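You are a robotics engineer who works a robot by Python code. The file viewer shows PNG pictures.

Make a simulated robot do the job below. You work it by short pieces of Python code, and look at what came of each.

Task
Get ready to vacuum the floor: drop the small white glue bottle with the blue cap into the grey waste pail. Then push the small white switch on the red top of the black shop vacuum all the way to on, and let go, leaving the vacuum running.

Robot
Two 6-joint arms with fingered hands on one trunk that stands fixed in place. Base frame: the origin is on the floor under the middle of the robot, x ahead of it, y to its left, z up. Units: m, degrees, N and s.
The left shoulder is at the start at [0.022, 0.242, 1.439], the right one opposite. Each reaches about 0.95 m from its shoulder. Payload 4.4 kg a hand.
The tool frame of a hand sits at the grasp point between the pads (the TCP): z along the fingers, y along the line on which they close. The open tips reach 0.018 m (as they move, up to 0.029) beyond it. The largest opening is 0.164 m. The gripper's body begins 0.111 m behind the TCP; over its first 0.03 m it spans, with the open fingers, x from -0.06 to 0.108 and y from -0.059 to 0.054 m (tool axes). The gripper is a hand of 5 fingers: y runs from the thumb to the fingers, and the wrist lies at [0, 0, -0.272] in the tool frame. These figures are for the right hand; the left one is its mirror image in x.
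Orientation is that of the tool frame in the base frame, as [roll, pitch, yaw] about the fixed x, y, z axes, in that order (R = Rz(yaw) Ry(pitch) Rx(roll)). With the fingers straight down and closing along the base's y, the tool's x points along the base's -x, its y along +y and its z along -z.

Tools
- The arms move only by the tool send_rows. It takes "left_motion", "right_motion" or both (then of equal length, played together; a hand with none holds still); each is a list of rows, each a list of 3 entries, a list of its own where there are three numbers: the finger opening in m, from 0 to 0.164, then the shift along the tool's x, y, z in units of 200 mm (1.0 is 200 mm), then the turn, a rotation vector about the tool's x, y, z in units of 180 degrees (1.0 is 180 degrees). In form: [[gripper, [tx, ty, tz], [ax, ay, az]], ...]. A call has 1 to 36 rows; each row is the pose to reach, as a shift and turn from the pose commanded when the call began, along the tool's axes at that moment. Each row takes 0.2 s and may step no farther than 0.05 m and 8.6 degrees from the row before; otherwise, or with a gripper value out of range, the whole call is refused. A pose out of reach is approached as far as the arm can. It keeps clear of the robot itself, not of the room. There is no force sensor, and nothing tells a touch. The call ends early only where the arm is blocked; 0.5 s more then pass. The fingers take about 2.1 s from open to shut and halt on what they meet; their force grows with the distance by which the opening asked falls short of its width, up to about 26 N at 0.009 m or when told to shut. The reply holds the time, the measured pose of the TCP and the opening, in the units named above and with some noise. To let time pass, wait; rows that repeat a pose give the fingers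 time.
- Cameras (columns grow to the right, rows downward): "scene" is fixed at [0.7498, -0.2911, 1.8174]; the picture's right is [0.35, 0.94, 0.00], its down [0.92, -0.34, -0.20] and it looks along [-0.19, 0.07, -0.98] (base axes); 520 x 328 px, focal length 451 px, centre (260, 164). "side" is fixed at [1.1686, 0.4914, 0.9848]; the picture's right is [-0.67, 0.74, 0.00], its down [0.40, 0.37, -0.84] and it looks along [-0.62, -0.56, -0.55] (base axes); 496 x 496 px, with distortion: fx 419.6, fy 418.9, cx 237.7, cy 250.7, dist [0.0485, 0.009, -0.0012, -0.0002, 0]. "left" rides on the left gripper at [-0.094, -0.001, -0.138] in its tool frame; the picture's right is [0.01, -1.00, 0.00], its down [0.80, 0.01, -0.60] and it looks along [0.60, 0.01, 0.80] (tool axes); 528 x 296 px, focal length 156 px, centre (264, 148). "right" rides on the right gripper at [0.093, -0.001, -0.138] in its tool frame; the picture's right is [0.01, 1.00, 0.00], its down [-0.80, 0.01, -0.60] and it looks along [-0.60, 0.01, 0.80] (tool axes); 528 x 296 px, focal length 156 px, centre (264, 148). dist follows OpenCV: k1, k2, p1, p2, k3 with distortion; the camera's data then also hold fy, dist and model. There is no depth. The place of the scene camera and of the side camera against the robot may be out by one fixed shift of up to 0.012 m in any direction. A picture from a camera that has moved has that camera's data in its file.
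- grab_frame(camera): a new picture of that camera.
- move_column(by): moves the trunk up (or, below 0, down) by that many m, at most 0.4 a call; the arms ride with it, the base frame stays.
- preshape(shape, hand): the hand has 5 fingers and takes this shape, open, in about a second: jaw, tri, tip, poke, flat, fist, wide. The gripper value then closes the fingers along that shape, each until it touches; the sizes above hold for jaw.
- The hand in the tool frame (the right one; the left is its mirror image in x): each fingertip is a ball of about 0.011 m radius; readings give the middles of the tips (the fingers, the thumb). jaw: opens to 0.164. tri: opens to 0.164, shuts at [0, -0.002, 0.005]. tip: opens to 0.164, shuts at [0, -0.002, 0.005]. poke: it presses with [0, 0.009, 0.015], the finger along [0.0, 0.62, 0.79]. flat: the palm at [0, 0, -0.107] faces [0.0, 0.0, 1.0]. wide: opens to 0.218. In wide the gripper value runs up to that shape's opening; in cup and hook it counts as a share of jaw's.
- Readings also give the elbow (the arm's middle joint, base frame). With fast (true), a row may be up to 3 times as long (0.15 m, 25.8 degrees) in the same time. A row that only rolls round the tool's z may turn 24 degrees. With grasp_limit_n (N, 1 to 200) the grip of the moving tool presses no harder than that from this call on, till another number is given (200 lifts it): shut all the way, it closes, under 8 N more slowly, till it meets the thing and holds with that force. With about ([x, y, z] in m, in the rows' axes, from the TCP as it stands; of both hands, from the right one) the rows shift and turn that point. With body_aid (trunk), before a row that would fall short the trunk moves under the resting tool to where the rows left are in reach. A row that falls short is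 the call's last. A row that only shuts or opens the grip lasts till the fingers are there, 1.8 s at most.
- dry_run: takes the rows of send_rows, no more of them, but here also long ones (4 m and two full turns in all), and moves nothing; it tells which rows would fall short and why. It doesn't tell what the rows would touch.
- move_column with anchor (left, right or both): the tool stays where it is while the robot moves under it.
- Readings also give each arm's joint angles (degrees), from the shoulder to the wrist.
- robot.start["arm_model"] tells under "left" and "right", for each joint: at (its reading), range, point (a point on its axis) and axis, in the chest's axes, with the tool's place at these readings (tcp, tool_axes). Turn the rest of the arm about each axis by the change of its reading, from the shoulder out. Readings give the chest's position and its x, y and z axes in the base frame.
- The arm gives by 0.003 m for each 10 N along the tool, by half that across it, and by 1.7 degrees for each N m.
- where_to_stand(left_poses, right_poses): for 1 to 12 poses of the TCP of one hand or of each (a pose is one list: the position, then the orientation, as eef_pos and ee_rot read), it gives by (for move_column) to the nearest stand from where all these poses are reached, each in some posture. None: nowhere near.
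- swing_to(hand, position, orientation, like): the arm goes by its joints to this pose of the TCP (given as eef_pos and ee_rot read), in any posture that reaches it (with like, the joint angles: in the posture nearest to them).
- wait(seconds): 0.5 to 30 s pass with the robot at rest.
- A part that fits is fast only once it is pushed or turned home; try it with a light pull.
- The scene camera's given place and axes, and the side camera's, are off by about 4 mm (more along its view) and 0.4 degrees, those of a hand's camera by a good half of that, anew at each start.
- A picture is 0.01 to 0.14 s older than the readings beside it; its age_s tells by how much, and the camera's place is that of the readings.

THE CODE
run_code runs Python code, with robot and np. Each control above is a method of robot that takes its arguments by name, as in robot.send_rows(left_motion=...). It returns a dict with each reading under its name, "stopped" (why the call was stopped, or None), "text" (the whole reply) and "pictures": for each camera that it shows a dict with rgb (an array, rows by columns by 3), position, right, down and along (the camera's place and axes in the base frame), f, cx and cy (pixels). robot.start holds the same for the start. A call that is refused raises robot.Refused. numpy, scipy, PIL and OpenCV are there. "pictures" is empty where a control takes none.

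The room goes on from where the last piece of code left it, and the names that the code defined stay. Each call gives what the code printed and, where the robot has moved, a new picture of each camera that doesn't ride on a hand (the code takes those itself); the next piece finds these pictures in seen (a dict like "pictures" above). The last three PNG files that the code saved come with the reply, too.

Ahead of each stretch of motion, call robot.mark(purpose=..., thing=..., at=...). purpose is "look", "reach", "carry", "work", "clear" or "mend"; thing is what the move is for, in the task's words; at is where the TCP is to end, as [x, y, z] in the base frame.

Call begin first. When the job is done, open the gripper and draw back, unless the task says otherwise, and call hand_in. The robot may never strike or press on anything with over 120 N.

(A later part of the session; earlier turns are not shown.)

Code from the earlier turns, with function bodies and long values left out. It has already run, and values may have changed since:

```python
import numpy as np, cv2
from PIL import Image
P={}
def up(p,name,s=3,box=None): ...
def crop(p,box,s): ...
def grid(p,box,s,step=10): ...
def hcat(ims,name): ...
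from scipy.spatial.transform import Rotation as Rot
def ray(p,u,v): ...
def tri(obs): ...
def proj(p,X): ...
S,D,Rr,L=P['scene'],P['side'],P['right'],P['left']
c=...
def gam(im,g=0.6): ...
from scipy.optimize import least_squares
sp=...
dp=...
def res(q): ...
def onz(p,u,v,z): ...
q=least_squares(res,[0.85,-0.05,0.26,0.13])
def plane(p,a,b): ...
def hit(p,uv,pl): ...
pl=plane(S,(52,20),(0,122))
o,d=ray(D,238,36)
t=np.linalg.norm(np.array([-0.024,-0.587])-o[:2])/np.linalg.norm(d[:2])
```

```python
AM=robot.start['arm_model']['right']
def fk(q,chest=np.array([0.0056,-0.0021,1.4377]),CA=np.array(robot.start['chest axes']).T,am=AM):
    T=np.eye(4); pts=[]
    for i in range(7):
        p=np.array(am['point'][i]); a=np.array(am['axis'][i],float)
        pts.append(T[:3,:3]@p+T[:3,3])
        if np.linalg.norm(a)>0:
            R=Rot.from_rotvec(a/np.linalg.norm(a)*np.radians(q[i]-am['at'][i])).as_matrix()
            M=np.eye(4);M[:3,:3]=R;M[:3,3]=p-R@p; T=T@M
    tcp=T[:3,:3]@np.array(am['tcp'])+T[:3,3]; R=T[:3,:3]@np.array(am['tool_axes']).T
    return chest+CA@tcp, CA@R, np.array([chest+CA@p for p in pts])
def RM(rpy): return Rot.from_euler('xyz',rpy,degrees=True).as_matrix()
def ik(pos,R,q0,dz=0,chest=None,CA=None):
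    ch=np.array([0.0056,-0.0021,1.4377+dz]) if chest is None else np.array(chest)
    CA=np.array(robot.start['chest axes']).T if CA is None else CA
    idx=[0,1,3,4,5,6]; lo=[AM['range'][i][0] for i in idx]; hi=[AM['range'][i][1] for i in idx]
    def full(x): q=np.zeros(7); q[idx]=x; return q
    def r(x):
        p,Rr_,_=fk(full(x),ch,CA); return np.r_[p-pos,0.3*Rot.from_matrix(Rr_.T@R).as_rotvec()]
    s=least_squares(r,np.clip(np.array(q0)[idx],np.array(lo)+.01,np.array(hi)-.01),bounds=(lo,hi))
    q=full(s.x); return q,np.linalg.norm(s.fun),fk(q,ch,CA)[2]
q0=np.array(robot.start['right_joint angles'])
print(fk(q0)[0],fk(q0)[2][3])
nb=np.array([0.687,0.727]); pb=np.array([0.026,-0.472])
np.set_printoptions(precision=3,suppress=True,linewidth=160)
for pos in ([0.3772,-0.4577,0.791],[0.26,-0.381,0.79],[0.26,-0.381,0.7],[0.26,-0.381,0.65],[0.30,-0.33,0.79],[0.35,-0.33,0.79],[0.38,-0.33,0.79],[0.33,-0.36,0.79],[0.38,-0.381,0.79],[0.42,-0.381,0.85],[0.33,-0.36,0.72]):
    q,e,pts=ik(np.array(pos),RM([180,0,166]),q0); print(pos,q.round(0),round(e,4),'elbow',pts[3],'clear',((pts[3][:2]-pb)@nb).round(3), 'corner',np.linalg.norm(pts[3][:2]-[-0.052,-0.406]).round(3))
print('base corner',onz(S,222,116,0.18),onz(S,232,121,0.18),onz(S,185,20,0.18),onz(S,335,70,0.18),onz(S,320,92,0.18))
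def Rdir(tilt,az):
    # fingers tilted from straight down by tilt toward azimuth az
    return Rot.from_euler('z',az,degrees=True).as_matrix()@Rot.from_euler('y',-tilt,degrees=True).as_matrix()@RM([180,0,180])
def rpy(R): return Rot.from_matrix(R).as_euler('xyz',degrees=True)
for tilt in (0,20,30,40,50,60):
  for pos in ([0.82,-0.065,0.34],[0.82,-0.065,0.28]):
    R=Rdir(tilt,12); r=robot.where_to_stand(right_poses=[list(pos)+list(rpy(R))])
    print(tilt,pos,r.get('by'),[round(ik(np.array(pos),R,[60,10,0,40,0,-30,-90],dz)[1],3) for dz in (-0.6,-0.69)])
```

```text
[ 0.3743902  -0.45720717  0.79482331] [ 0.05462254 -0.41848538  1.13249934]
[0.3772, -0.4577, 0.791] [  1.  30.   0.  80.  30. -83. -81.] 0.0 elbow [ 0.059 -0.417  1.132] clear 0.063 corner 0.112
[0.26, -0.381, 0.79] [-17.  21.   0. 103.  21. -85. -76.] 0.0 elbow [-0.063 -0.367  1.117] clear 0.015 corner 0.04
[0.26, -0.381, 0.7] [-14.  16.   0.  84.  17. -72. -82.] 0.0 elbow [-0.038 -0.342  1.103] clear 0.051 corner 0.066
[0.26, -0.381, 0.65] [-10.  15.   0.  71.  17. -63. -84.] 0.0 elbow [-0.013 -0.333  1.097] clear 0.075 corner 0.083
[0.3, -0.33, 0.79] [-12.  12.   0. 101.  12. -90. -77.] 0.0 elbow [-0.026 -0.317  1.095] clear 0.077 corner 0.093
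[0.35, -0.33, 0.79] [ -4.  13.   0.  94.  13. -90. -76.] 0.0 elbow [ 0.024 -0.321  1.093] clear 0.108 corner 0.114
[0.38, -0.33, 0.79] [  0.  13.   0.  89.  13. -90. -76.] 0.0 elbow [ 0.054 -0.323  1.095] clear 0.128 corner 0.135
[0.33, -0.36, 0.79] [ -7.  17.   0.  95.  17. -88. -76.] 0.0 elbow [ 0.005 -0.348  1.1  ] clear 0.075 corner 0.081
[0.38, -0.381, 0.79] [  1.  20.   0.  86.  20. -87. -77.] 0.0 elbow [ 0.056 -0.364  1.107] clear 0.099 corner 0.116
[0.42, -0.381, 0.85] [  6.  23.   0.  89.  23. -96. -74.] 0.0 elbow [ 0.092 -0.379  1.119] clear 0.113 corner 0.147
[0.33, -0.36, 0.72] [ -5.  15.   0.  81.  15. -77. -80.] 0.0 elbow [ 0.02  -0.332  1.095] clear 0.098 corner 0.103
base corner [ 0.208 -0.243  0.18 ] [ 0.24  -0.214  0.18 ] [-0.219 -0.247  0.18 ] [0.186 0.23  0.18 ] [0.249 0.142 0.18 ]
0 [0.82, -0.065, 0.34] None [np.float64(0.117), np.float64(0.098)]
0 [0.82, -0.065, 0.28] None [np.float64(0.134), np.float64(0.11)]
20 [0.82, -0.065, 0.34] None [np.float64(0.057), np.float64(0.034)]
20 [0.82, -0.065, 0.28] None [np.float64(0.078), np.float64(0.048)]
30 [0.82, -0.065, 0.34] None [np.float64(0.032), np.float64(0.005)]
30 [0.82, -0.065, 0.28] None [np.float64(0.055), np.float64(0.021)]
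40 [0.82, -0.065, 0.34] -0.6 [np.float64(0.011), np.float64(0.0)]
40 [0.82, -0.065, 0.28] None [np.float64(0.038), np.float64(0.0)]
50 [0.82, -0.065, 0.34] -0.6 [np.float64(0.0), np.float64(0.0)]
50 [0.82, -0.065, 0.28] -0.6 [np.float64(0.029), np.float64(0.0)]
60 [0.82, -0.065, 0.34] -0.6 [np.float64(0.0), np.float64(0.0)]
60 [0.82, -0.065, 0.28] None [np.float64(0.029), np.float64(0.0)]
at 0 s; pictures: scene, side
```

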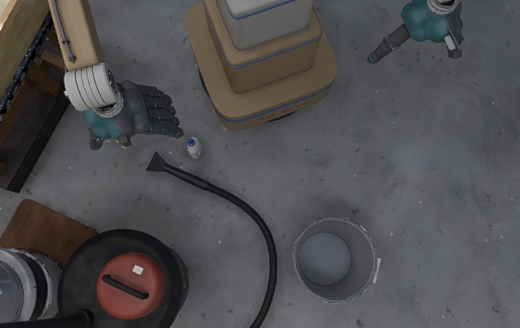

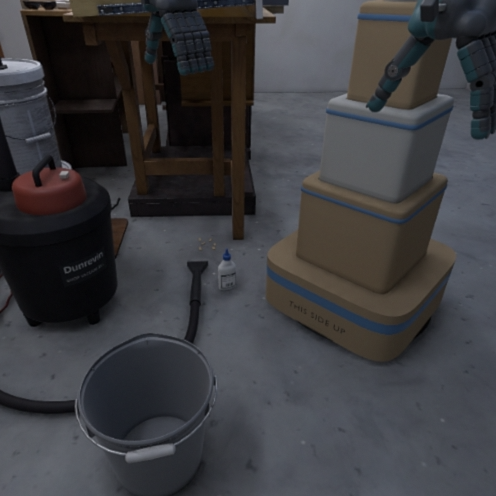

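```python
from scipy.spatial.transform import Slerp
from scipy.interpolate import CubicSpline, PchipInterpolator
def state():
    rs=[robot.grab_frame(camera='right') for _ in range(4)]
    p=np.mean([r['right_eef_pos'] for r in rs],0)
    R=Rot.from_matrix(np.array([RM(r['right_ee_rot']) for r in rs])).mean().as_matrix()
    return p,R,rs[-1]
def mkpath(p0,R0,g0,wps,vmax=0.04,wmax=7.0,ease=True):
    # wps: list of (pos,R,grip); smooth path through them
    Ps=np.array([p0]+[np.array(w[0],float) for w in wps]); Rs=Rot.from_matrix(np.array([R0]+[w[1] for w in wps])); G=[g0]+[w[2] for w in wps]
    seg=[max(np.linalg.norm(Ps[i+1]-Ps[i])/vmax,np.degrees((Rs[i].inv()*Rs[i+1]).magnitude())/wmax,1e-3) for i in range(len(wps))]
    s=np.r_[0,np.cumsum(seg)]
    cp=PchipInterpolator(s,Ps) ; rv=PchipInterpolator(s,(Rs[0].inv()*Rs).as_rotvec())
    n=max(2,int(np.ceil(s[-1]))+(2 if ease else 0))
    while True:
        t=np.arange(n+1)/n
        if ease:
            tt=np.linspace(0,1,400); a=min(0.5,2.0/n); v=np.minimum(1,np.minimum(tt,1-tt)/a+0.15); c=np.r_[0,np.cumsum((v[1:]+v[:-1])/2)]; t=np.interp(t,tt,c/c[-1])
        u=t*s[-1]; pp=cp(u); rr=Rs[0]*Rot.from_rotvec(rv(u))
        if np.linalg.norm(np.diff(pp,axis=0),axis=1).max()<=min(0.048,vmax*1.2) and np.degrees((rr[:-1].inv()*rr[1:]).magnitude()).max()<=8.3: break
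        n+=1
    gg=np.interp(u,s,G)
    return [(pp[i],rr[i].as_matrix(),float(gg[i])) for i in range(1,n+1)]
def torows(p0,R0,path):
    return [[round(g,4),((R0.T@(p-p0))/0.2).tolist(),(Rot.from_matrix(R0.T@R).as_rotvec()/np.pi).tolist()] for p,R,g in path]
def show(r):
    print({k:r.get(k) for k in ('stopped','time_s','right_eef_pos','right_ee_rot','right_grip_width','right_elbow','right_joint angles','left_eef_pos','chest position','chest axes')})
p0,R0,r=state()
Rg=RM([180,0,166])
q,e,pts=ik(np.array([0.37,-0.315,0.87]),Rg,q0); print(q,pts[3],(pts[3][:2]-pb)@nb)
path=mkpath(p0,R0,0.164,[([0.37,-0.315,0.87],Rg,0.11)])
rows=torows(p0,R0,path); print(len(rows)); print(robot.dry_run(right_motion=rows)['text'][:300])
robot.mark(purpose='reach',thing='small white glue bottle with the blue cap',at=[0.26,-0.381,0.085])
r=robot.send_rows(right_motion=rows); show(r)
if r['stopped'] is None and (np.array(r['right_elbow'][:2])-pb)@nb>0.11:
    r=robot.move_column(by=-0.4); show(r)
    P1=robot.grab_frame(camera='right')['pictures']['right']; up(P1,'right.png',3)
```

```text
Traceback (most recent call last):
  File "code7", line 29, in <module>
    p0,R0,r=state()
            ~~~~~^^
  File "code7", line 6, in state
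    p=np.mean([r['right_eef_pos'] for r in rs],0)
               ~^^^^^^^^^^^^^^^^^
KeyError: 'right_eef_pos'
at 0 s; pictures: none, as the robot has not moved
```

```python
r=robot.grab_frame(camera='right'); print(r.keys(), r['text'])
def pose(r): return np.array(r['right_eef_pos']),RM(r['right_ee_rot'])
p0,R0=pose(robot.start)
Rg=RM([180,0,166])
q,e,pts=ik(np.array([0.37,-0.315,0.87]),Rg,q0); print(q,pts[3],(pts[3][:2]-pb)@nb)
path=mkpath(p0,R0,0.164,[([0.37,-0.315,0.87],Rg,0.11)])
rows=torows(p0,R0,path); print(len(rows)); print(robot.dry_run(right_motion=rows)['text'][:300])
robot.mark(purpose='reach',thing='small white glue bottle with the blue cap',at=[0.26,-0.381,0.085])
r=robot.send_rows(right_motion=rows); show(r)
if r['stopped'] is None and (np.array(r['right_elbow'][:2])-pb)@nb>0.11:
    r=robot.move_column(by=-0.4); show(r)
    P1=robot.grab_frame(camera='right')['pictures']['right']; up(P1,'right.png',3)
last=r
```

```text
dict_keys(['stopped', 'text', 'taken', 'pictures']) taken
[  -0.762   13.733    0.     104.688   14.138 -103.504  -72.666] [ 0.046 -0.326  1.095] 0.11945212974892284
7
every row is in reach
right fingertips at the last pose, as now bent (base frame): [[0.35, -0.214, 0.865], [0.378, -0.221, 0.865], [0.405, -0.228, 0.866], [0.433, -0.235, 0.866], [0.346, -0.408, 0.869]]
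{'stopped': None, 'time_s': 2.7, 'right_eef_pos': [0.3706, -0.3156, 0.8729], 'right_ee_rot': [-180.0, 0.1, 166.2], 'right_grip_width': 0.1103, 'right_elbow': [0.0447, -0.3293, 1.0941], 'right_joint angles': [-1.3, 13.8, 0.0, 106.2, 14.2, -104.2, -72.7], 'left_eef_pos': [0.408, 0.2407, 0.7914], 'chest position': [0.006, 0.0005, 1.438], 'chest axes': [[1.0, 0.0, -0.0044], [0.0, 1.0, 0.0006], [0.0044, -0.0006, 1.0]]}
{'stopped': None, 'time_s': 8.1, 'right_eef_pos': [0.3689, -0.3147, 0.474], 'right_ee_rot': [-180.0, 0.0, 166.2], 'right_grip_width': 0.1104, 'right_elbow': [0.0433, -0.3415, 0.6971], 'right_joint angles': [0.4, 16.3, 0.0, 112.1, 16.6, -104.2, -69.8], 'left_eef_pos': [0.4083, 0.2419, 0.3912], 'chest position': [0.0376, -0.0012, 1.0389], 'chest axes': [[0.9916, 0.0001, -0.1291], [0.0, 1.0, 0.0006], [0.1291, -0.0006, 0.9916]]}
at 8 s; pictures: scene, side, right.png
```

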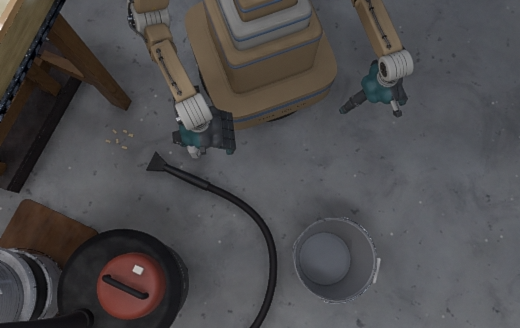

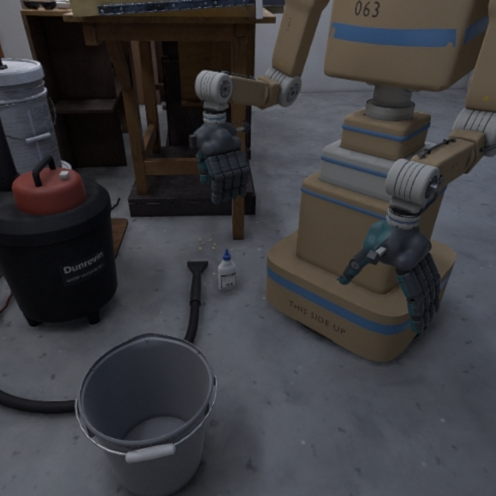

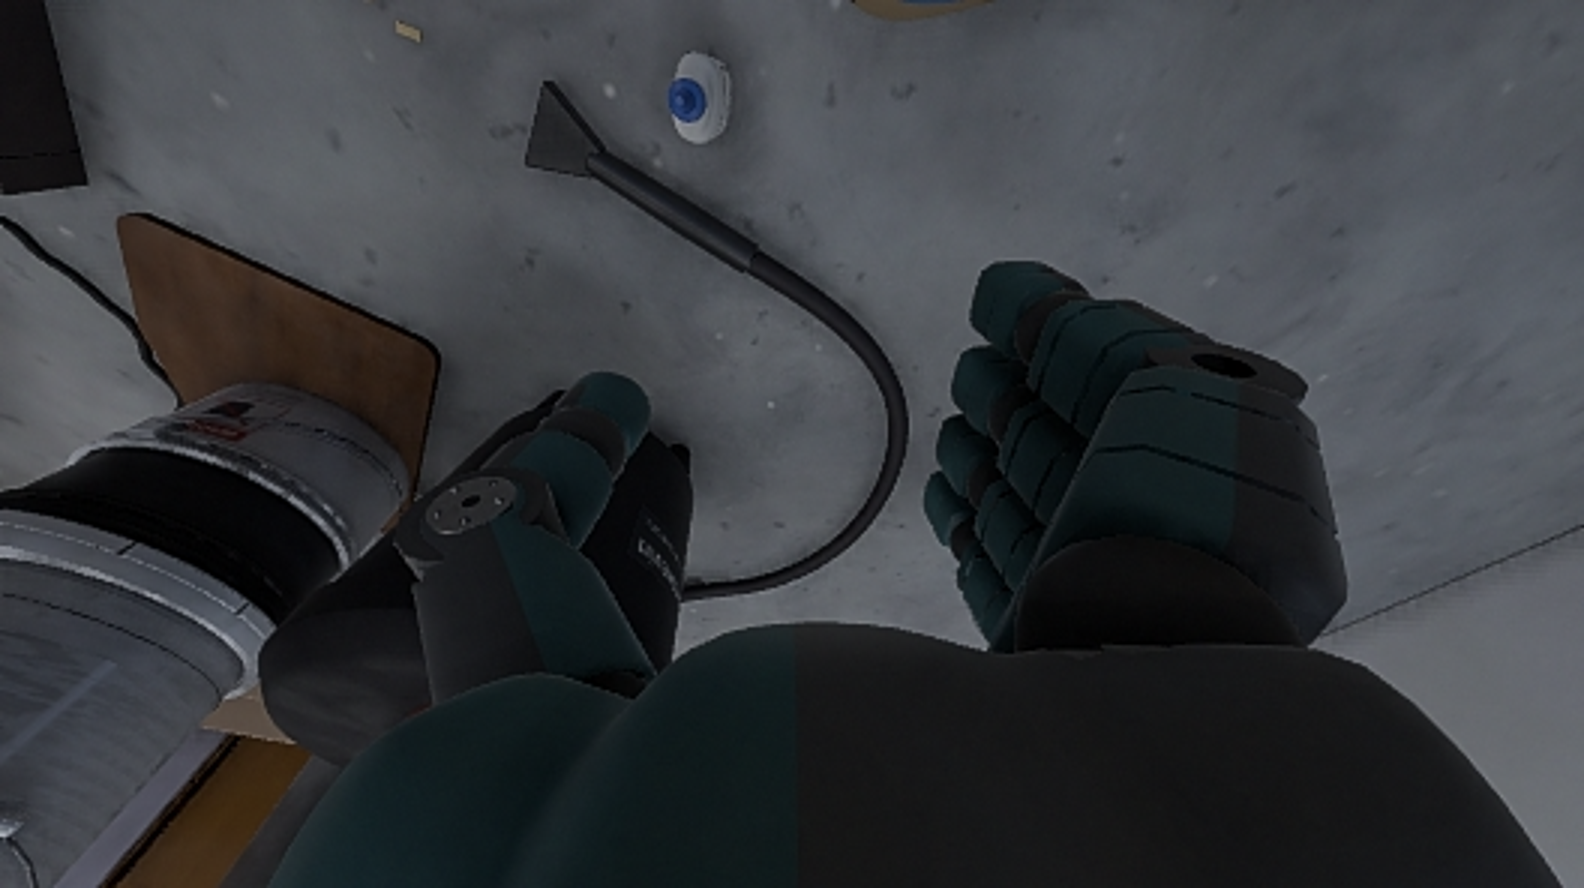

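```python
hcat([grid(P1,(210,8,256,56),14)],'a.png')
print('tip',tri([(D,226.4,248),(Rr,285,24),(P1,227,33)]), tri([(Rr,285,24),(P1,227,33)]))
print('cap',tri([(D,226.3,256),(Rr,284,24),(P1,228.6,33)]), tri([(Rr,284,24),(P1,228.6,33)]))
print(onz(P1,232.5,17,0.09),onz(P1,233,47.5,0.09))
g=[0.26,-0.381,0.085,180,0,166]
for tilt in (25,35,45):
  for z in (0.24,0.28,0.32):
    pl=[0.83,-0.062,z]+list(rpy(Rdir(tilt,12)))
    print(tilt,z,robot.where_to_stand(right_poses=[g,pl]).get('by'))
print(last['text'])
```

```text
tip (array([ 0.263, -0.379,  0.177]), [0.0032, 0.0018, 0.003]) (array([ 0.261, -0.378,  0.166]), [0.0008, 0.0008])
cap (array([ 0.262, -0.38 ,  0.143]), [0.0033, 0.0024, 0.0017]) (array([ 0.261, -0.379,  0.139]), [0.0012, 0.0012])
[ 0.231 -0.366  0.09 ] [ 0.294 -0.387  0.09 ]
25 0.24 None
25 0.28 None
25 0.32 None
35 0.24 None
35 0.28 None
35 0.32 None
45 0.24 None
45 0.28 None
45 0.32 -0.2
time_s: 8.1
left_eef_pos: [0.4083, 0.2419, 0.3912]
left_ee_rot: [179.8, 0.0, 180.0]
left_grip_width: 0.164
left_shape: jaw
left_fingertips: [[-0.0426, 0.0929, 0.0057], [-0.0143, 0.0931, 0.0067], [0.0141, 0.0927, 0.0063], [0.0427, 0.0932, 0.0055], [-0.0003, -0.0964, 0.0029]]
left_joint angles: [6.3, 1.8, 0.0, 93.7, 1.6, -92.3, 92.0]
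left_elbow: [0.0807, 0.2546, 0.683]
right_eef_pos: [0.3689, -0.3147, 0.474]
right_ee_rot: [-180.0, 0.0, 166.2]
right_grip_width: 0.1104
right_shape: jaw
right_fingertips: [[0.0432, 0.0671, 0.0067], [0.0132, 0.0674, 0.0077], [-0.0142, 0.0665, 0.0066], [-0.0428, 0.0674, 0.0062], [-0.0004, -0.0695, 0.0039]]
right_joint angles: [0.4, 16.3, 0.0, 112.1, 16.6, -104.2, -69.8]
right_elbow: [0.0433, -0.3415, 0.6971]
trunk travel left (down, up): [-0.291, 0.451]
chest position: [0.0376, -0.0012, 1.0389]
chest axes: [[0.9916, 0.0001, -0.1291], [0.0, 1.0, 0.0006], [0.1291, -0.0006, 0.9916]]
at 8 s; pictures: scene, side, a.png
```

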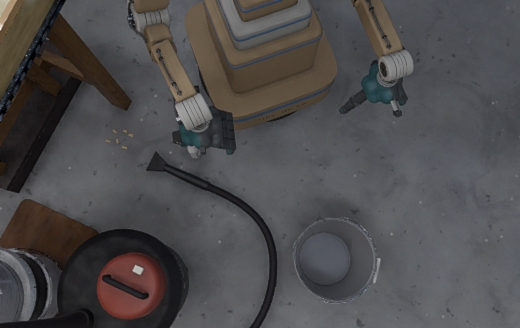

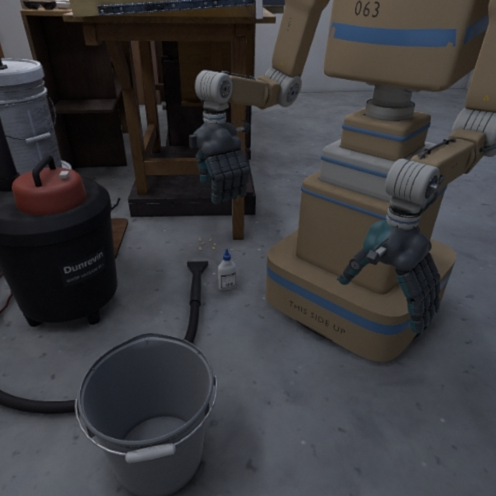

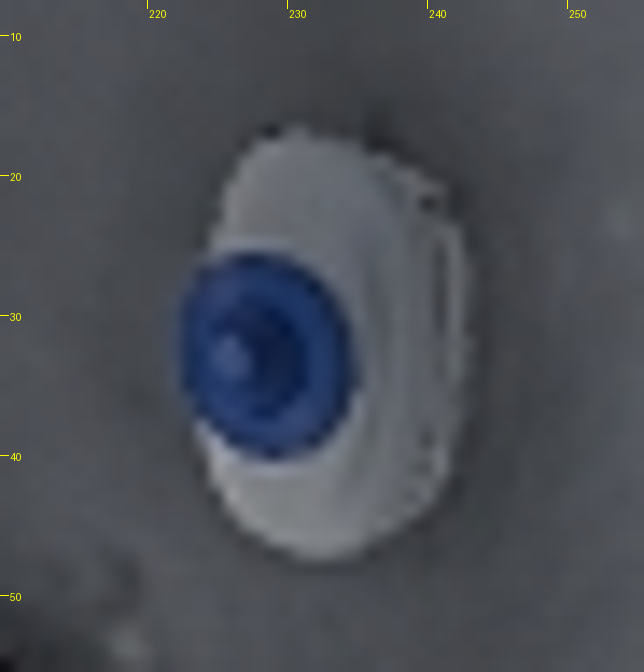

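```python
robot.mark(purpose='reach',thing='small white glue bottle with the blue cap',at=[0.262,-0.379,0.085])
r=robot.move_column(by=-0.22); show(r); last=r
P2=robot.grab_frame(camera='right')['pictures']['right']; up(P2,'right.png',3)
ch=np.array(r['chest position']);CA=np.array(r['chest axes']).T; qc=r['right_joint angles']
Rg=RM([180,0,163])
for pos in ([0.30,-0.365,0.23],[0.262,-0.379,0.19],[0.262,-0.379,0.085]):
    q,e,pts=ik(np.array(pos),Rg,qc,chest=ch,CA=CA); print(pos,q.round(0),round(e,4),pts[3])
for tilt in (30,40,50):
  for z in (0.24,0.28,0.32):
    q,e,pts=ik(np.array([0.83,-0.062,z]),Rdir(tilt,12),[60,10,0,40,0,-30,-90],chest=ch,CA=CA); print(tilt,z,q.round(0),round(e,4),pts[3])
for pt in [(217.6,267.5),(235,265)]:
    o,d=ray(D,*pt); c=np.array([0.293,-0.389]) if pt[0]<220 else np.array([0.232,-0.369]); t=np.linalg.norm(c-o[:2])/np.linalg.norm(d[:2]); print('shoulder',o+d*t)
```

```text
{'stopped': None, 'time_s': 11.4, 'right_eef_pos': [0.3683, -0.3138, 0.2538], 'right_ee_rot': [-179.9, 0.1, 166.1], 'right_grip_width': 0.1104, 'right_elbow': [0.049, -0.3717, 0.4882], 'right_joint angles': [3.9, 22.0, 0.0, 122.0, 20.7, -101.7, -63.5], 'left_eef_pos': [0.4087, 0.2412, 0.1711], 'chest position': [0.1002, -0.001, 0.8182], 'chest axes': [[0.9271, 0.0003, -0.3747], [0.0, 1.0, 0.0007], [0.3747, -0.0007, 0.9271]]}
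[0.3, -0.365, 0.23] [ -9.  32.   0. 122.  28. -87. -59.] 0.0 [-0.019 -0.428  0.543]
[0.262, -0.379, 0.19] [-14.  30.   0. 117.  26. -79. -64.] 0.0 [-0.051 -0.416  0.553]
[0.262, -0.379, 0.085] [ -8.  21.   0.  96.  21. -67. -73.] 0.0 [-0.026 -0.367  0.513]
30 0.24 [ 69.   2.   0.  30.   2. -45. -84.] 0.0 [ 0.402 -0.174  0.59 ]
30 0.28 [ 66.   2.   0.  44.   2. -55. -84.] 0.0 [ 0.387 -0.181  0.573]
30 0.32 [ 65.   2.   0.  53.   2. -63. -84.] 0.0 [ 0.383 -0.184  0.568]
40 0.24 [ 60.   0.   0.  43.  -2. -38. -84.] 0.0 [ 0.358 -0.184  0.546]
40 0.28 [ 57.   0.   0.  54.  -2. -47. -85.] 0.0 [ 0.347 -0.187  0.537]
40 0.32 [ 57.   0.   0.  62.  -1. -55. -85.] 0.0 [ 0.344 -0.188  0.534]
50 0.24 [ 54.  -1.   0.  47.  -5. -26. -82.] 0.0 [ 0.328 -0.187  0.523]
50 0.28 [ 51.  -1.   0.  58.  -4. -35. -85.] 0.0 [ 0.315 -0.189  0.515]
50 0.32 [ 50.  -1.   0.  66.  -4. -43. -86.] 0.0 [ 0.31  -0.19   0.512]
shoulder [ 0.298 -0.394  0.104]
shoulder [ 0.232 -0.369  0.093]
at 11 s; pictures: scene, side, right.png
```

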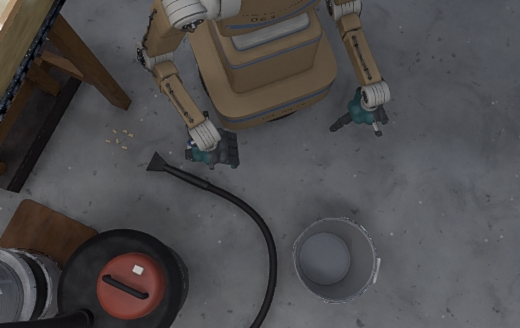

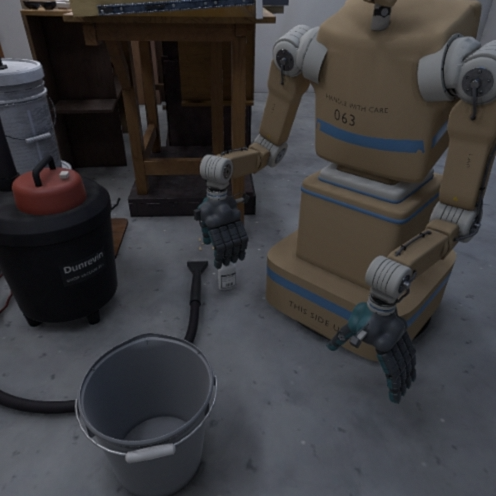

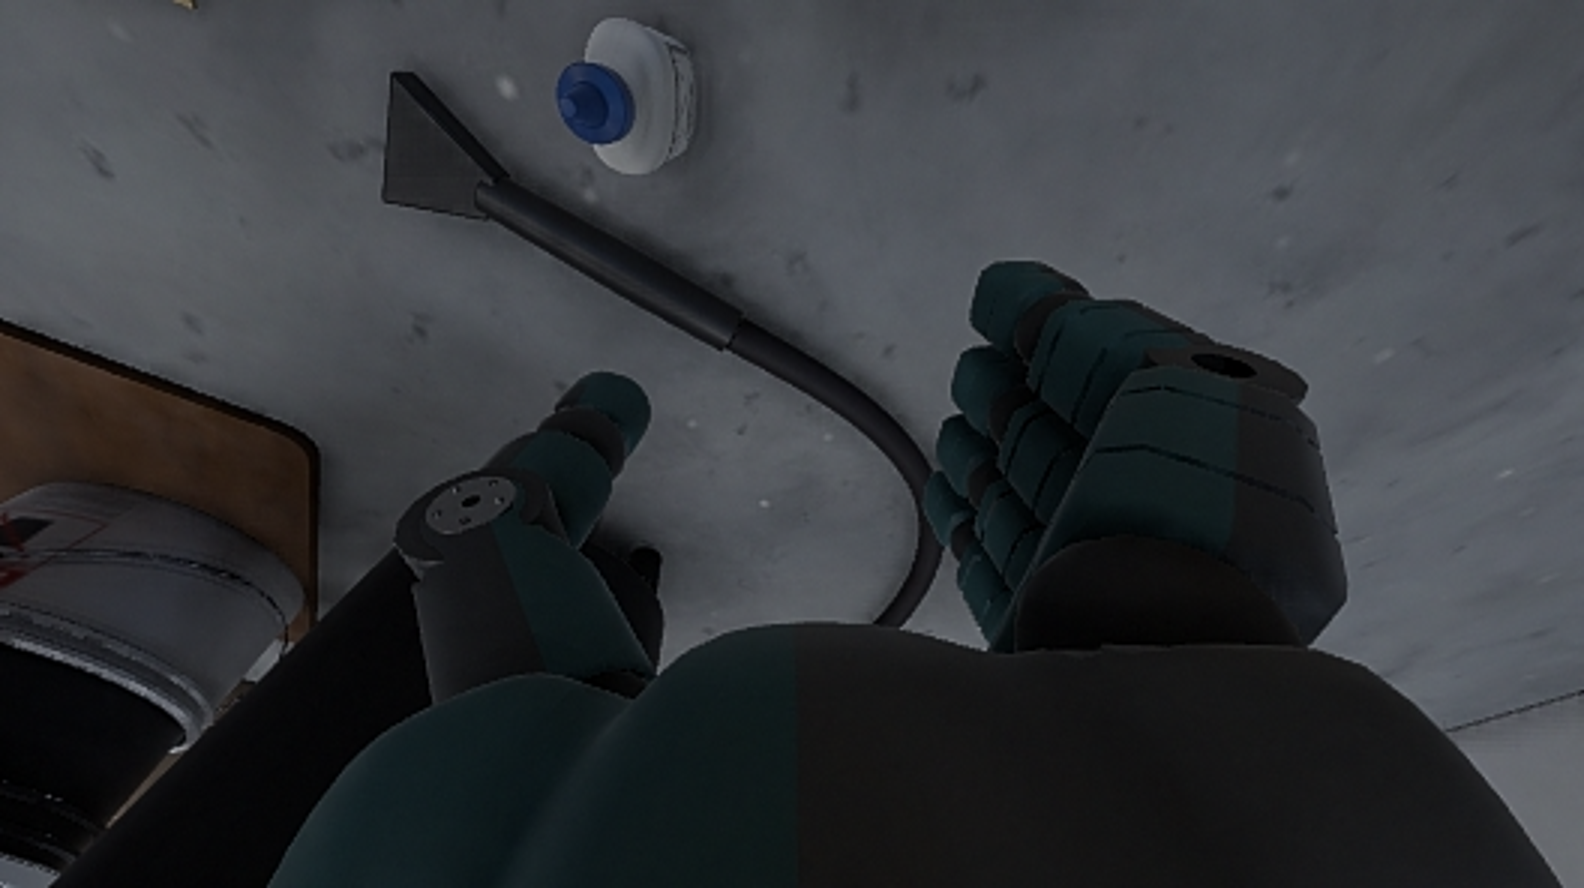

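```python
print('tip',tri([(D,226.4,248),(Rr,285,24),(P1,226,33),(P2,189.5,35.3)]))
print('cap',tri([(Rr,284,24),(P1,228.6,33),(P2,198,34)]))
print(onz(P2,206.5,5.5,0.098),onz(P2,211,57.5,0.098))
p0,R0=pose(last)
G=np.array([0.2625,-0.379,0.086])
path=mkpath(p0,R0,0.11,[([0.295,-0.374,0.205],Rg,0.10),([0.264,-0.379,0.14],Rg,0.09),(G,Rg,0.08)],vmax=0.035)
rows=torows(p0,R0,path); print(len(rows)); d=robot.dry_run(right_motion=rows)['text']; print(d[:200])
if 'every row is in reach' in d:
    robot.mark(purpose='reach',thing='small white glue bottle with the blue cap',at=G.tolist())
    r=robot.send_rows(right_motion=rows); show(r); last=r
    P3=robot.grab_frame(camera='right')['pictures']['right']; gam(crop(P3,(0,0,528,296),3)).save('right.png')
```

```text
tip (array([ 0.263, -0.379,  0.177]), [0.0033, 0.002, 0.001, 0.0028])
cap (array([ 0.261, -0.379,  0.139]), [0.0017, 0.0006, 0.0011])
[ 0.233 -0.366  0.098] [ 0.293 -0.387  0.098]
9
every row is in reach
right fingertips at the last pose, as now bent (base frame): [[0.242, -0.303, 0.078], [0.27, -0.312, 0.078], [0.296, -0.32, 0.078], [0.324, -0.329, 0.078], [0.243, -0.446, 0.081]
{'stopped': None, 'time_s': 14.2, 'right_eef_pos': [0.2612, -0.3806, 0.085], 'right_ee_rot': [179.9, -0.1, 163.2], 'right_grip_width': 0.0795, 'right_elbow': [-0.028, -0.3738, 0.5137], 'right_joint angles': [-8.0, 21.1, 0.0, 96.7, 21.1, -66.8, -73.2], 'left_eef_pos': [0.408, 0.2432, 0.1711], 'chest position': [0.0997, -0.0012, 0.8182], 'chest axes': [[0.9273, 0.0004, -0.3742], [0.0, 1.0, 0.001], [0.3742, -0.0009, 0.9273]]}
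at 14 s; pictures: scene, side, right.png
```

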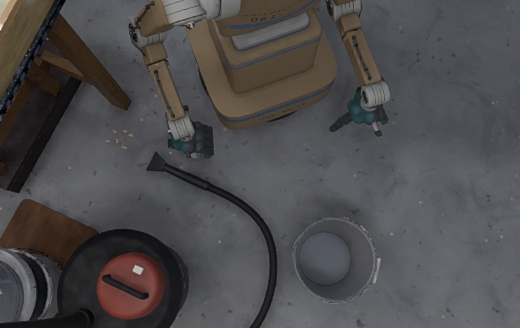

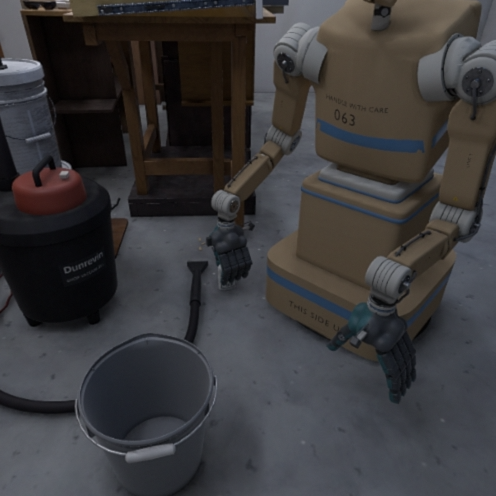

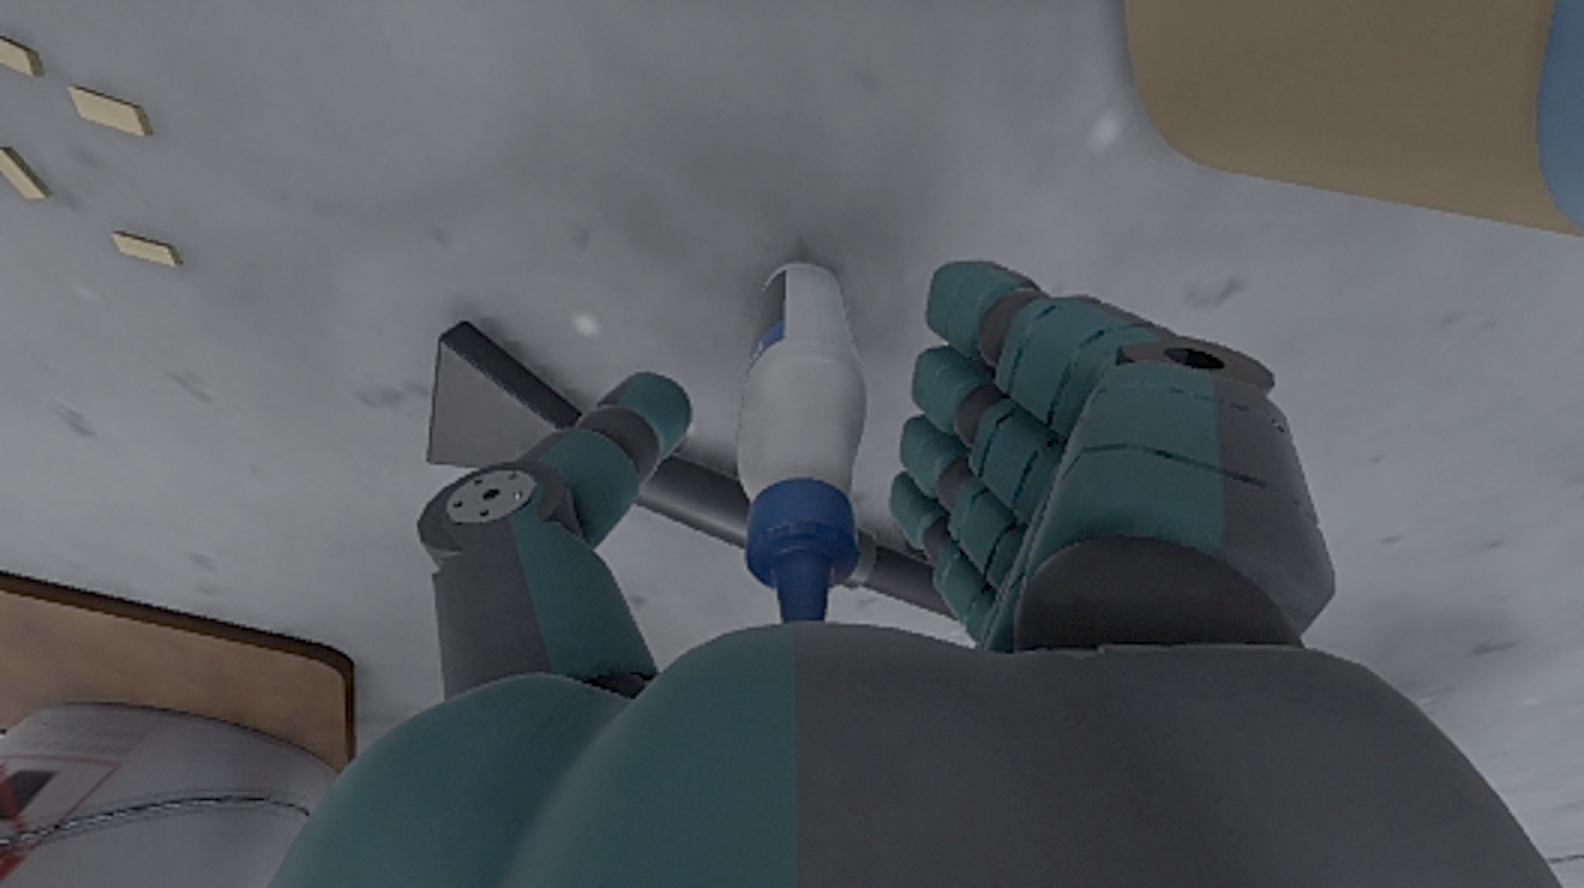

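```python
robot.mark(purpose='reach',thing='small white glue bottle with the blue cap',at=G.tolist())
r=robot.send_rows(right_motion=[[0.0,[0,0,0],[0,0,0]]],grasp_limit_n=16); show(r); last=r
print(r['right_fingertips'])
P4=robot.grab_frame(camera='right')['pictures']['right']; gam(crop(P4,(0,0,528,296),3)).save('right.png')
```

```text
{'stopped': None, 'time_s': 16.5, 'right_eef_pos': [0.2625, -0.3806, 0.0839], 'right_ee_rot': [179.9, -0.1, 163.2], 'right_grip_width': 0.0351, 'right_elbow': [-0.028, -0.3738, 0.5137], 'right_joint angles': [-8.0, 21.1, 0.0, 96.8, 21.2, -66.8, -73.2], 'left_eef_pos': [0.408, 0.2431, 0.1711], 'chest position': [0.0998, -0.0007, 0.8178], 'chest axes': [[0.9274, 0.0003, -0.3741], [0.0, 1.0, 0.0009], [0.3741, -0.0008, 0.9274]]}
[[0.0432, 0.0269, 0.0066], [0.0144, 0.0275, 0.0078], [-0.0139, 0.0267, 0.0074], [-0.0426, 0.0268, 0.0072], [0.0005, -0.0371, 0.0044]]
at 17 s; pictures: scene, side, right.png
```

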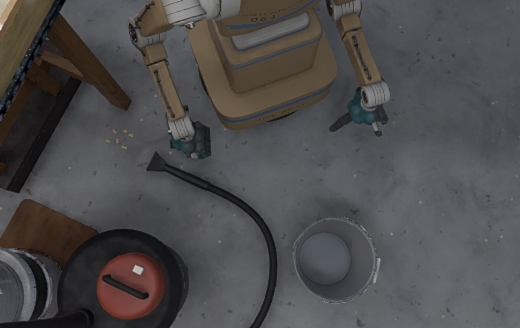

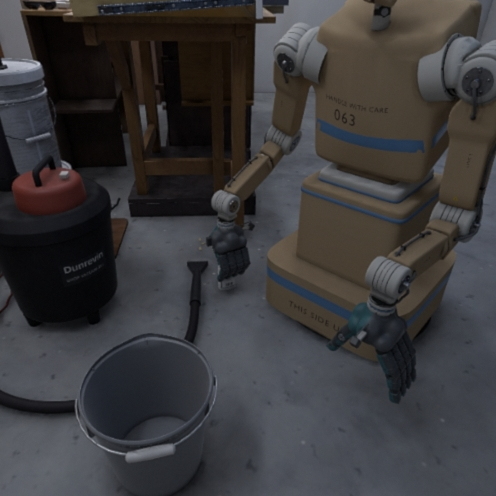

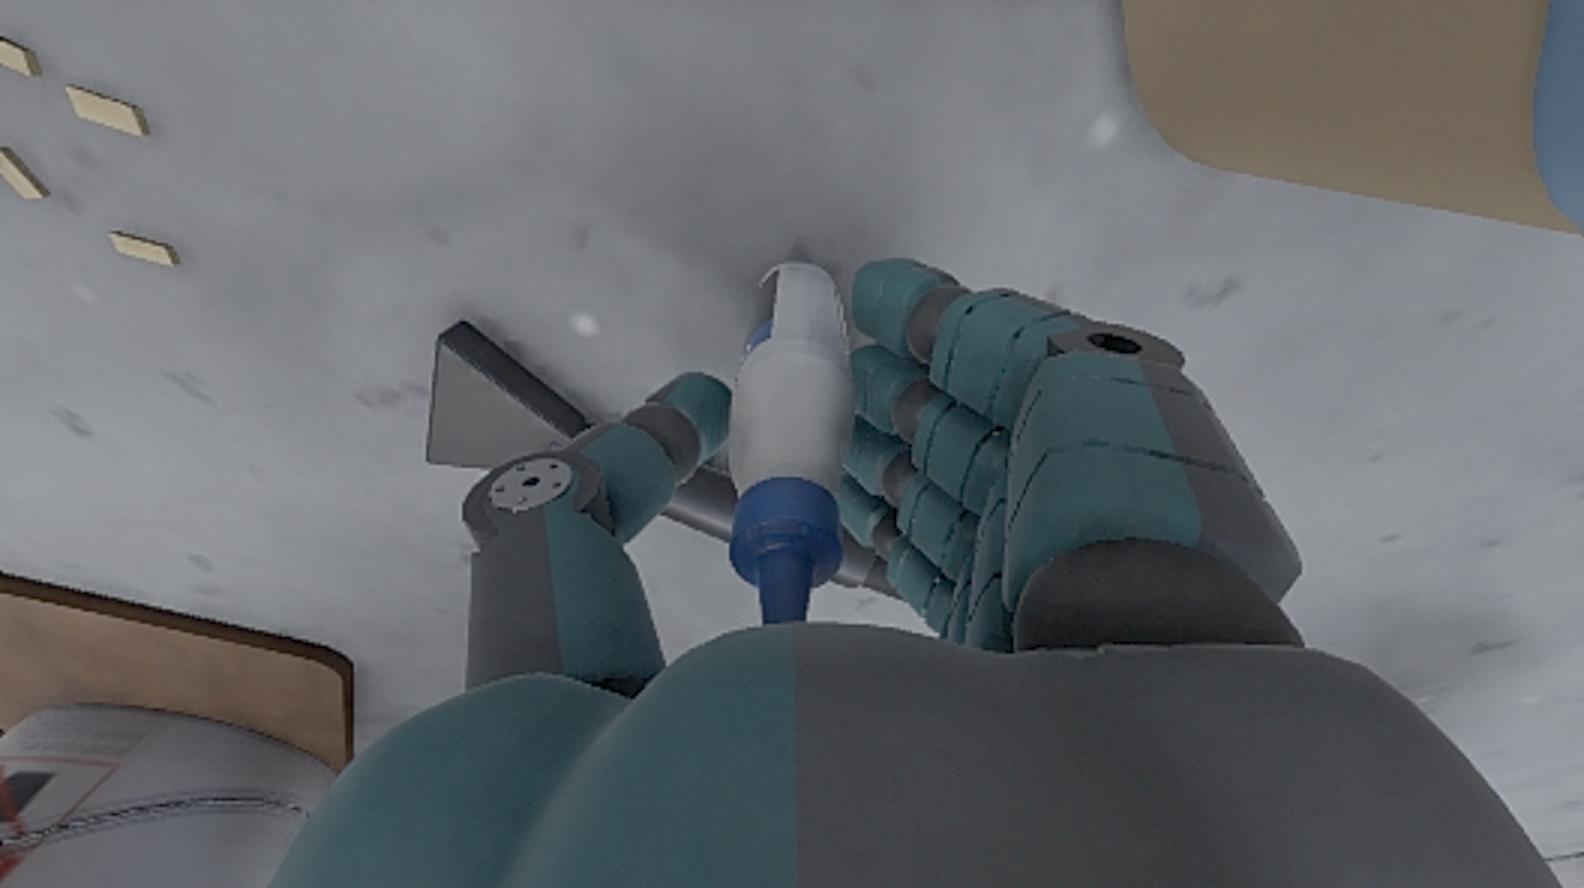

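```python
p0,R0=pose(last)
E=np.array([0.825,-0.063,0.24])
wps=[([0.275,-0.378,0.16],Rg,0),([0.43,-0.31,0.29],Rdir(8,-8),0),([0.64,-0.17,0.385],Rdir(22,6),0),([0.77,-0.09,0.38],Rdir(29,11),0),([0.818,-0.066,0.32],Rdir(30,12),0),(E,Rdir(30,12),0)]
path=mkpath(p0,R0,0,wps,vmax=0.04)
C=np.array([0.8455,-0.058])
mn=9
for p,R,g in path:
    for loc in ([0.034,0,0.086],[-0.034,0,0.086],[0,0.02,0.086],[0,-0.02,0.086],[0.054,0.04,0.018],[0.108,0,-0.111],[0.064,0.087,-0.05],[0,-0.07,-0.03]):
        X=p+R@np.array(loc); rr=np.linalg.norm(X[:2]-C); z=min(X[2],0.247); mn=min(mn,np.hypot(rr-(0.098+0.04*z/0.247),X[2]-z))
print('least gap to pail',mn)
rows=torows(p0,R0,path); print(len(rows)); d=robot.dry_run(right_motion=rows)['text']; print(d[:300])
if 'every row is in reach' in d and mn>0.025:
    robot.mark(purpose='carry',thing='small white glue bottle with the blue cap',at=E.tolist())
    r=robot.send_rows(right_motion=rows); show(r); last=r
    P5=robot.grab_frame(camera='right')['pictures']['right']; gam(crop(P5,(0,0,528,296),3)).save('right.png')
```

```text
least gap to pail 0.006379734917558082
24
every row is in reach
right fingertips at the last pose, as now bent (base frame): [[0.788, -0.045, 0.213], [0.813, -0.04, 0.228], [0.837, -0.035, 0.242], [0.861, -0.03, 0.256], [0.836, -0.1, 0.238]]
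at 17 s; pictures: scene, side
```

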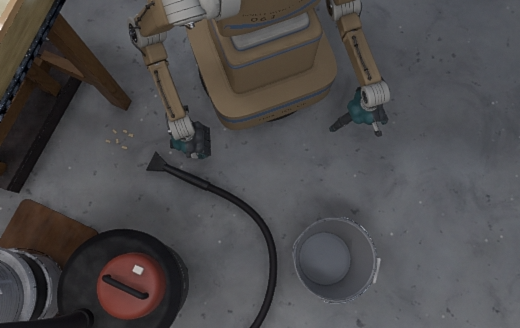

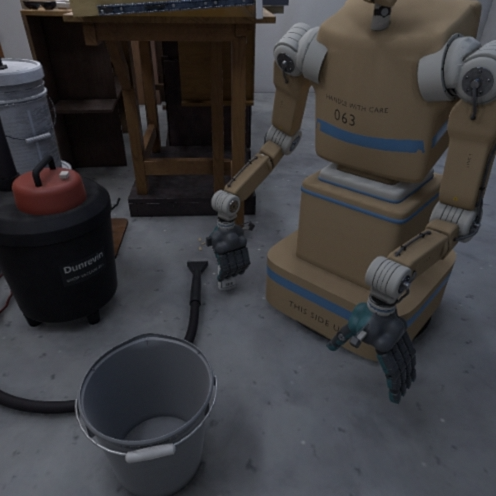

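```python
def gap(path):
    mn=(9,)
    for p,R,g in path:
        for loc in ([0.034,0,0.086],[-0.034,0,0.086],[0,0.02,0.086],[0,-0.02,0.086],[0.054,0.06,0.018],[0.108,0,-0.111],[0.064,0.087,-0.05],[-0.064,0.087,-0.05],[0,-0.08,-0.03]):
            X=p+R@np.array(loc); rr=np.linalg.norm(X[:2]-C); z=min(X[2],0.247); mn=min(mn,(np.hypot(rr-(0.098+0.04*z/0.247),X[2]-z),loc))
    return mn
E=np.array([0.842,-0.074,0.265])
wps=[([0.275,-0.378,0.16],Rg,0),([0.43,-0.31,0.29],Rdir(8,-8),0),([0.64,-0.175,0.385],Rdir(22,6),0),([0.775,-0.10,0.38],Rdir(29,11),0),([0.83,-0.077,0.33],Rdir(31,12),0),(E,Rdir(31,12),0)]
path=mkpath(p0,R0,0,wps,vmax=0.04); mn=gap(path); print(mn)
rows=torows(p0,R0,path); print(len(rows)); d=robot.dry_run(right_motion=rows)['text']; print(d[:300])
if 'every row is in reach' in d and mn[0]>0.025:
    robot.mark(purpose='carry',thing='small white glue bottle with the blue cap',at=E.tolist())
    r=robot.send_rows(right_motion=rows); show(r); last=r
    P5=robot.grab_frame(camera='right')['pictures']['right']; gam(crop(P5,(0,0,528,296),3)).save('right.png')
```

```text
(np.float64(0.03728838117505958), [0.064, 0.087, -0.05])
24
every row is in reach
right fingertips at the last pose, as now bent (base frame): [[0.806, -0.056, 0.238], [0.83, -0.051, 0.253], [0.854, -0.046, 0.267], [0.878, -0.041, 0.282], [0.853, -0.111, 0.263]]
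{'stopped': None, 'time_s': 22.4, 'right_eef_pos': [0.8443, -0.0755, 0.2657], 'right_ee_rot': [-179.9, 31.1, -168.0], 'right_grip_width': 0.0, 'right_elbow': [0.3916, -0.1867, 0.5764], 'right_joint angles': [66.7, 3.0, 0.0, 40.7, 2.9, -51.6, -85.2], 'left_eef_pos': [0.4088, 0.2424, 0.1701], 'chest position': [0.103, 0.0002, 0.8178], 'chest axes': [[0.926, -0.0003, -0.3776], [0.0, 1.0, -0.0009], [0.3776, 0.0008, 0.926]]}
at 22 s; pictures: scene, side, right.png
```

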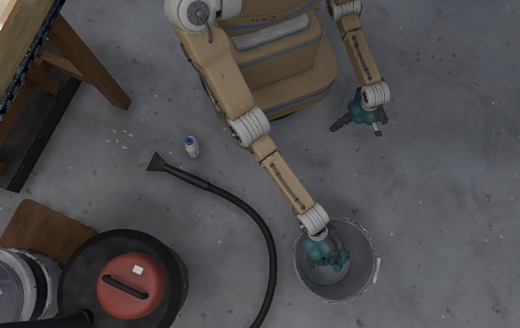

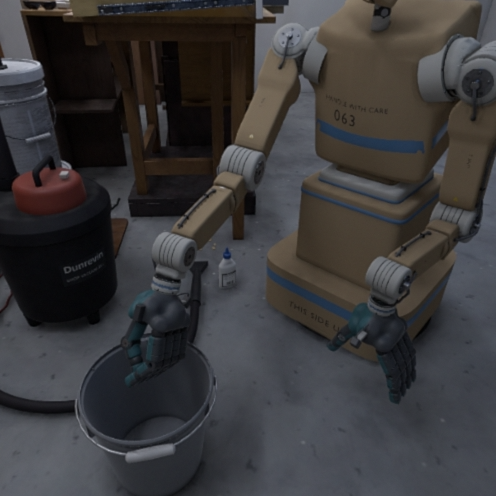

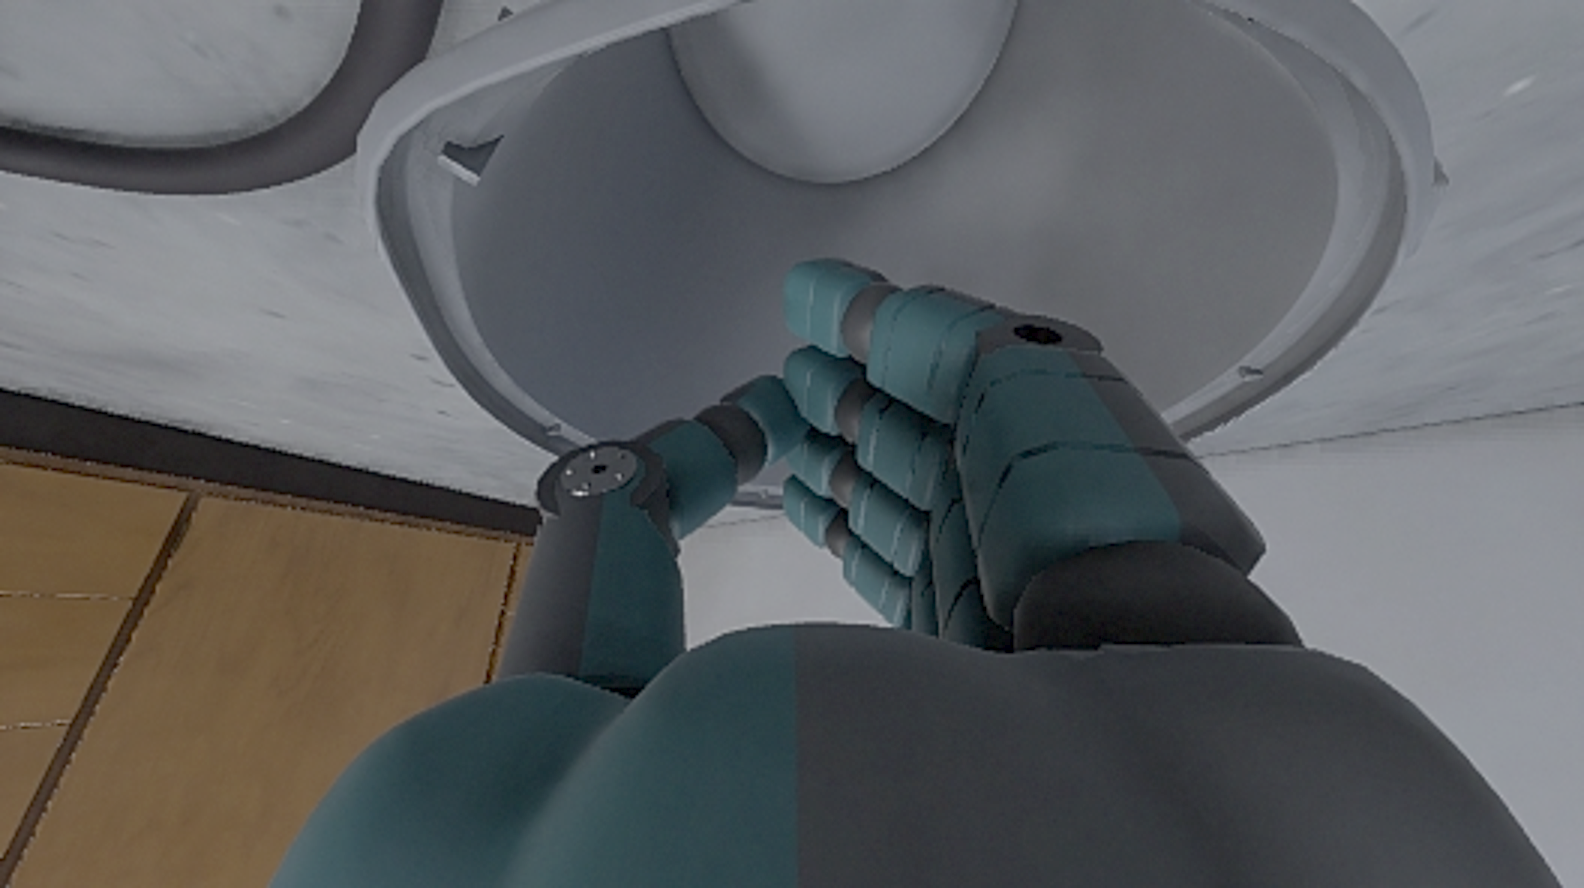

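```python
print(last['right_fingertips'])
S2=robot.grab_frame(camera='scene')['pictures']['scene']; D2=robot.grab_frame(camera='side')['pictures']['side']; L2=robot.grab_frame(camera='left')['pictures']['left']
def avg(cam,n=8):
    ps=[robot.grab_frame(camera=cam)['pictures'][cam] for _ in range(n)]
    p=dict(ps[-1]); p['rgb']=np.mean([q['rgb'] for q in ps],0).round().astype(np.uint8); return p
S2=avg('scene');D2=avg('side')
hcat([gam(i,0.7) for i in [grid(S,(174,125,214,170),10),grid(S2,(174,125,214,170),10),grid(D,(205,243,250,298),10),grid(D2,(205,243,250,298),10)]],'a.png')
hcat([gam(grid(P3,(200,70,330,220),6)),gam(grid(P4,(200,70,330,220),6))],'b.png')
gam(crop(L2,(0,0,528,296),3)).save('left.png')
```

```text
[[0.0422, 0.0054, 0.0064], [0.0144, 0.0052, 0.0057], [-0.0139, 0.0049, 0.0067], [-0.0425, 0.0057, 0.0063], [0.0008, -0.0101, 0.0014]]
at 22 s; pictures: a.png, b.png, left.png
```

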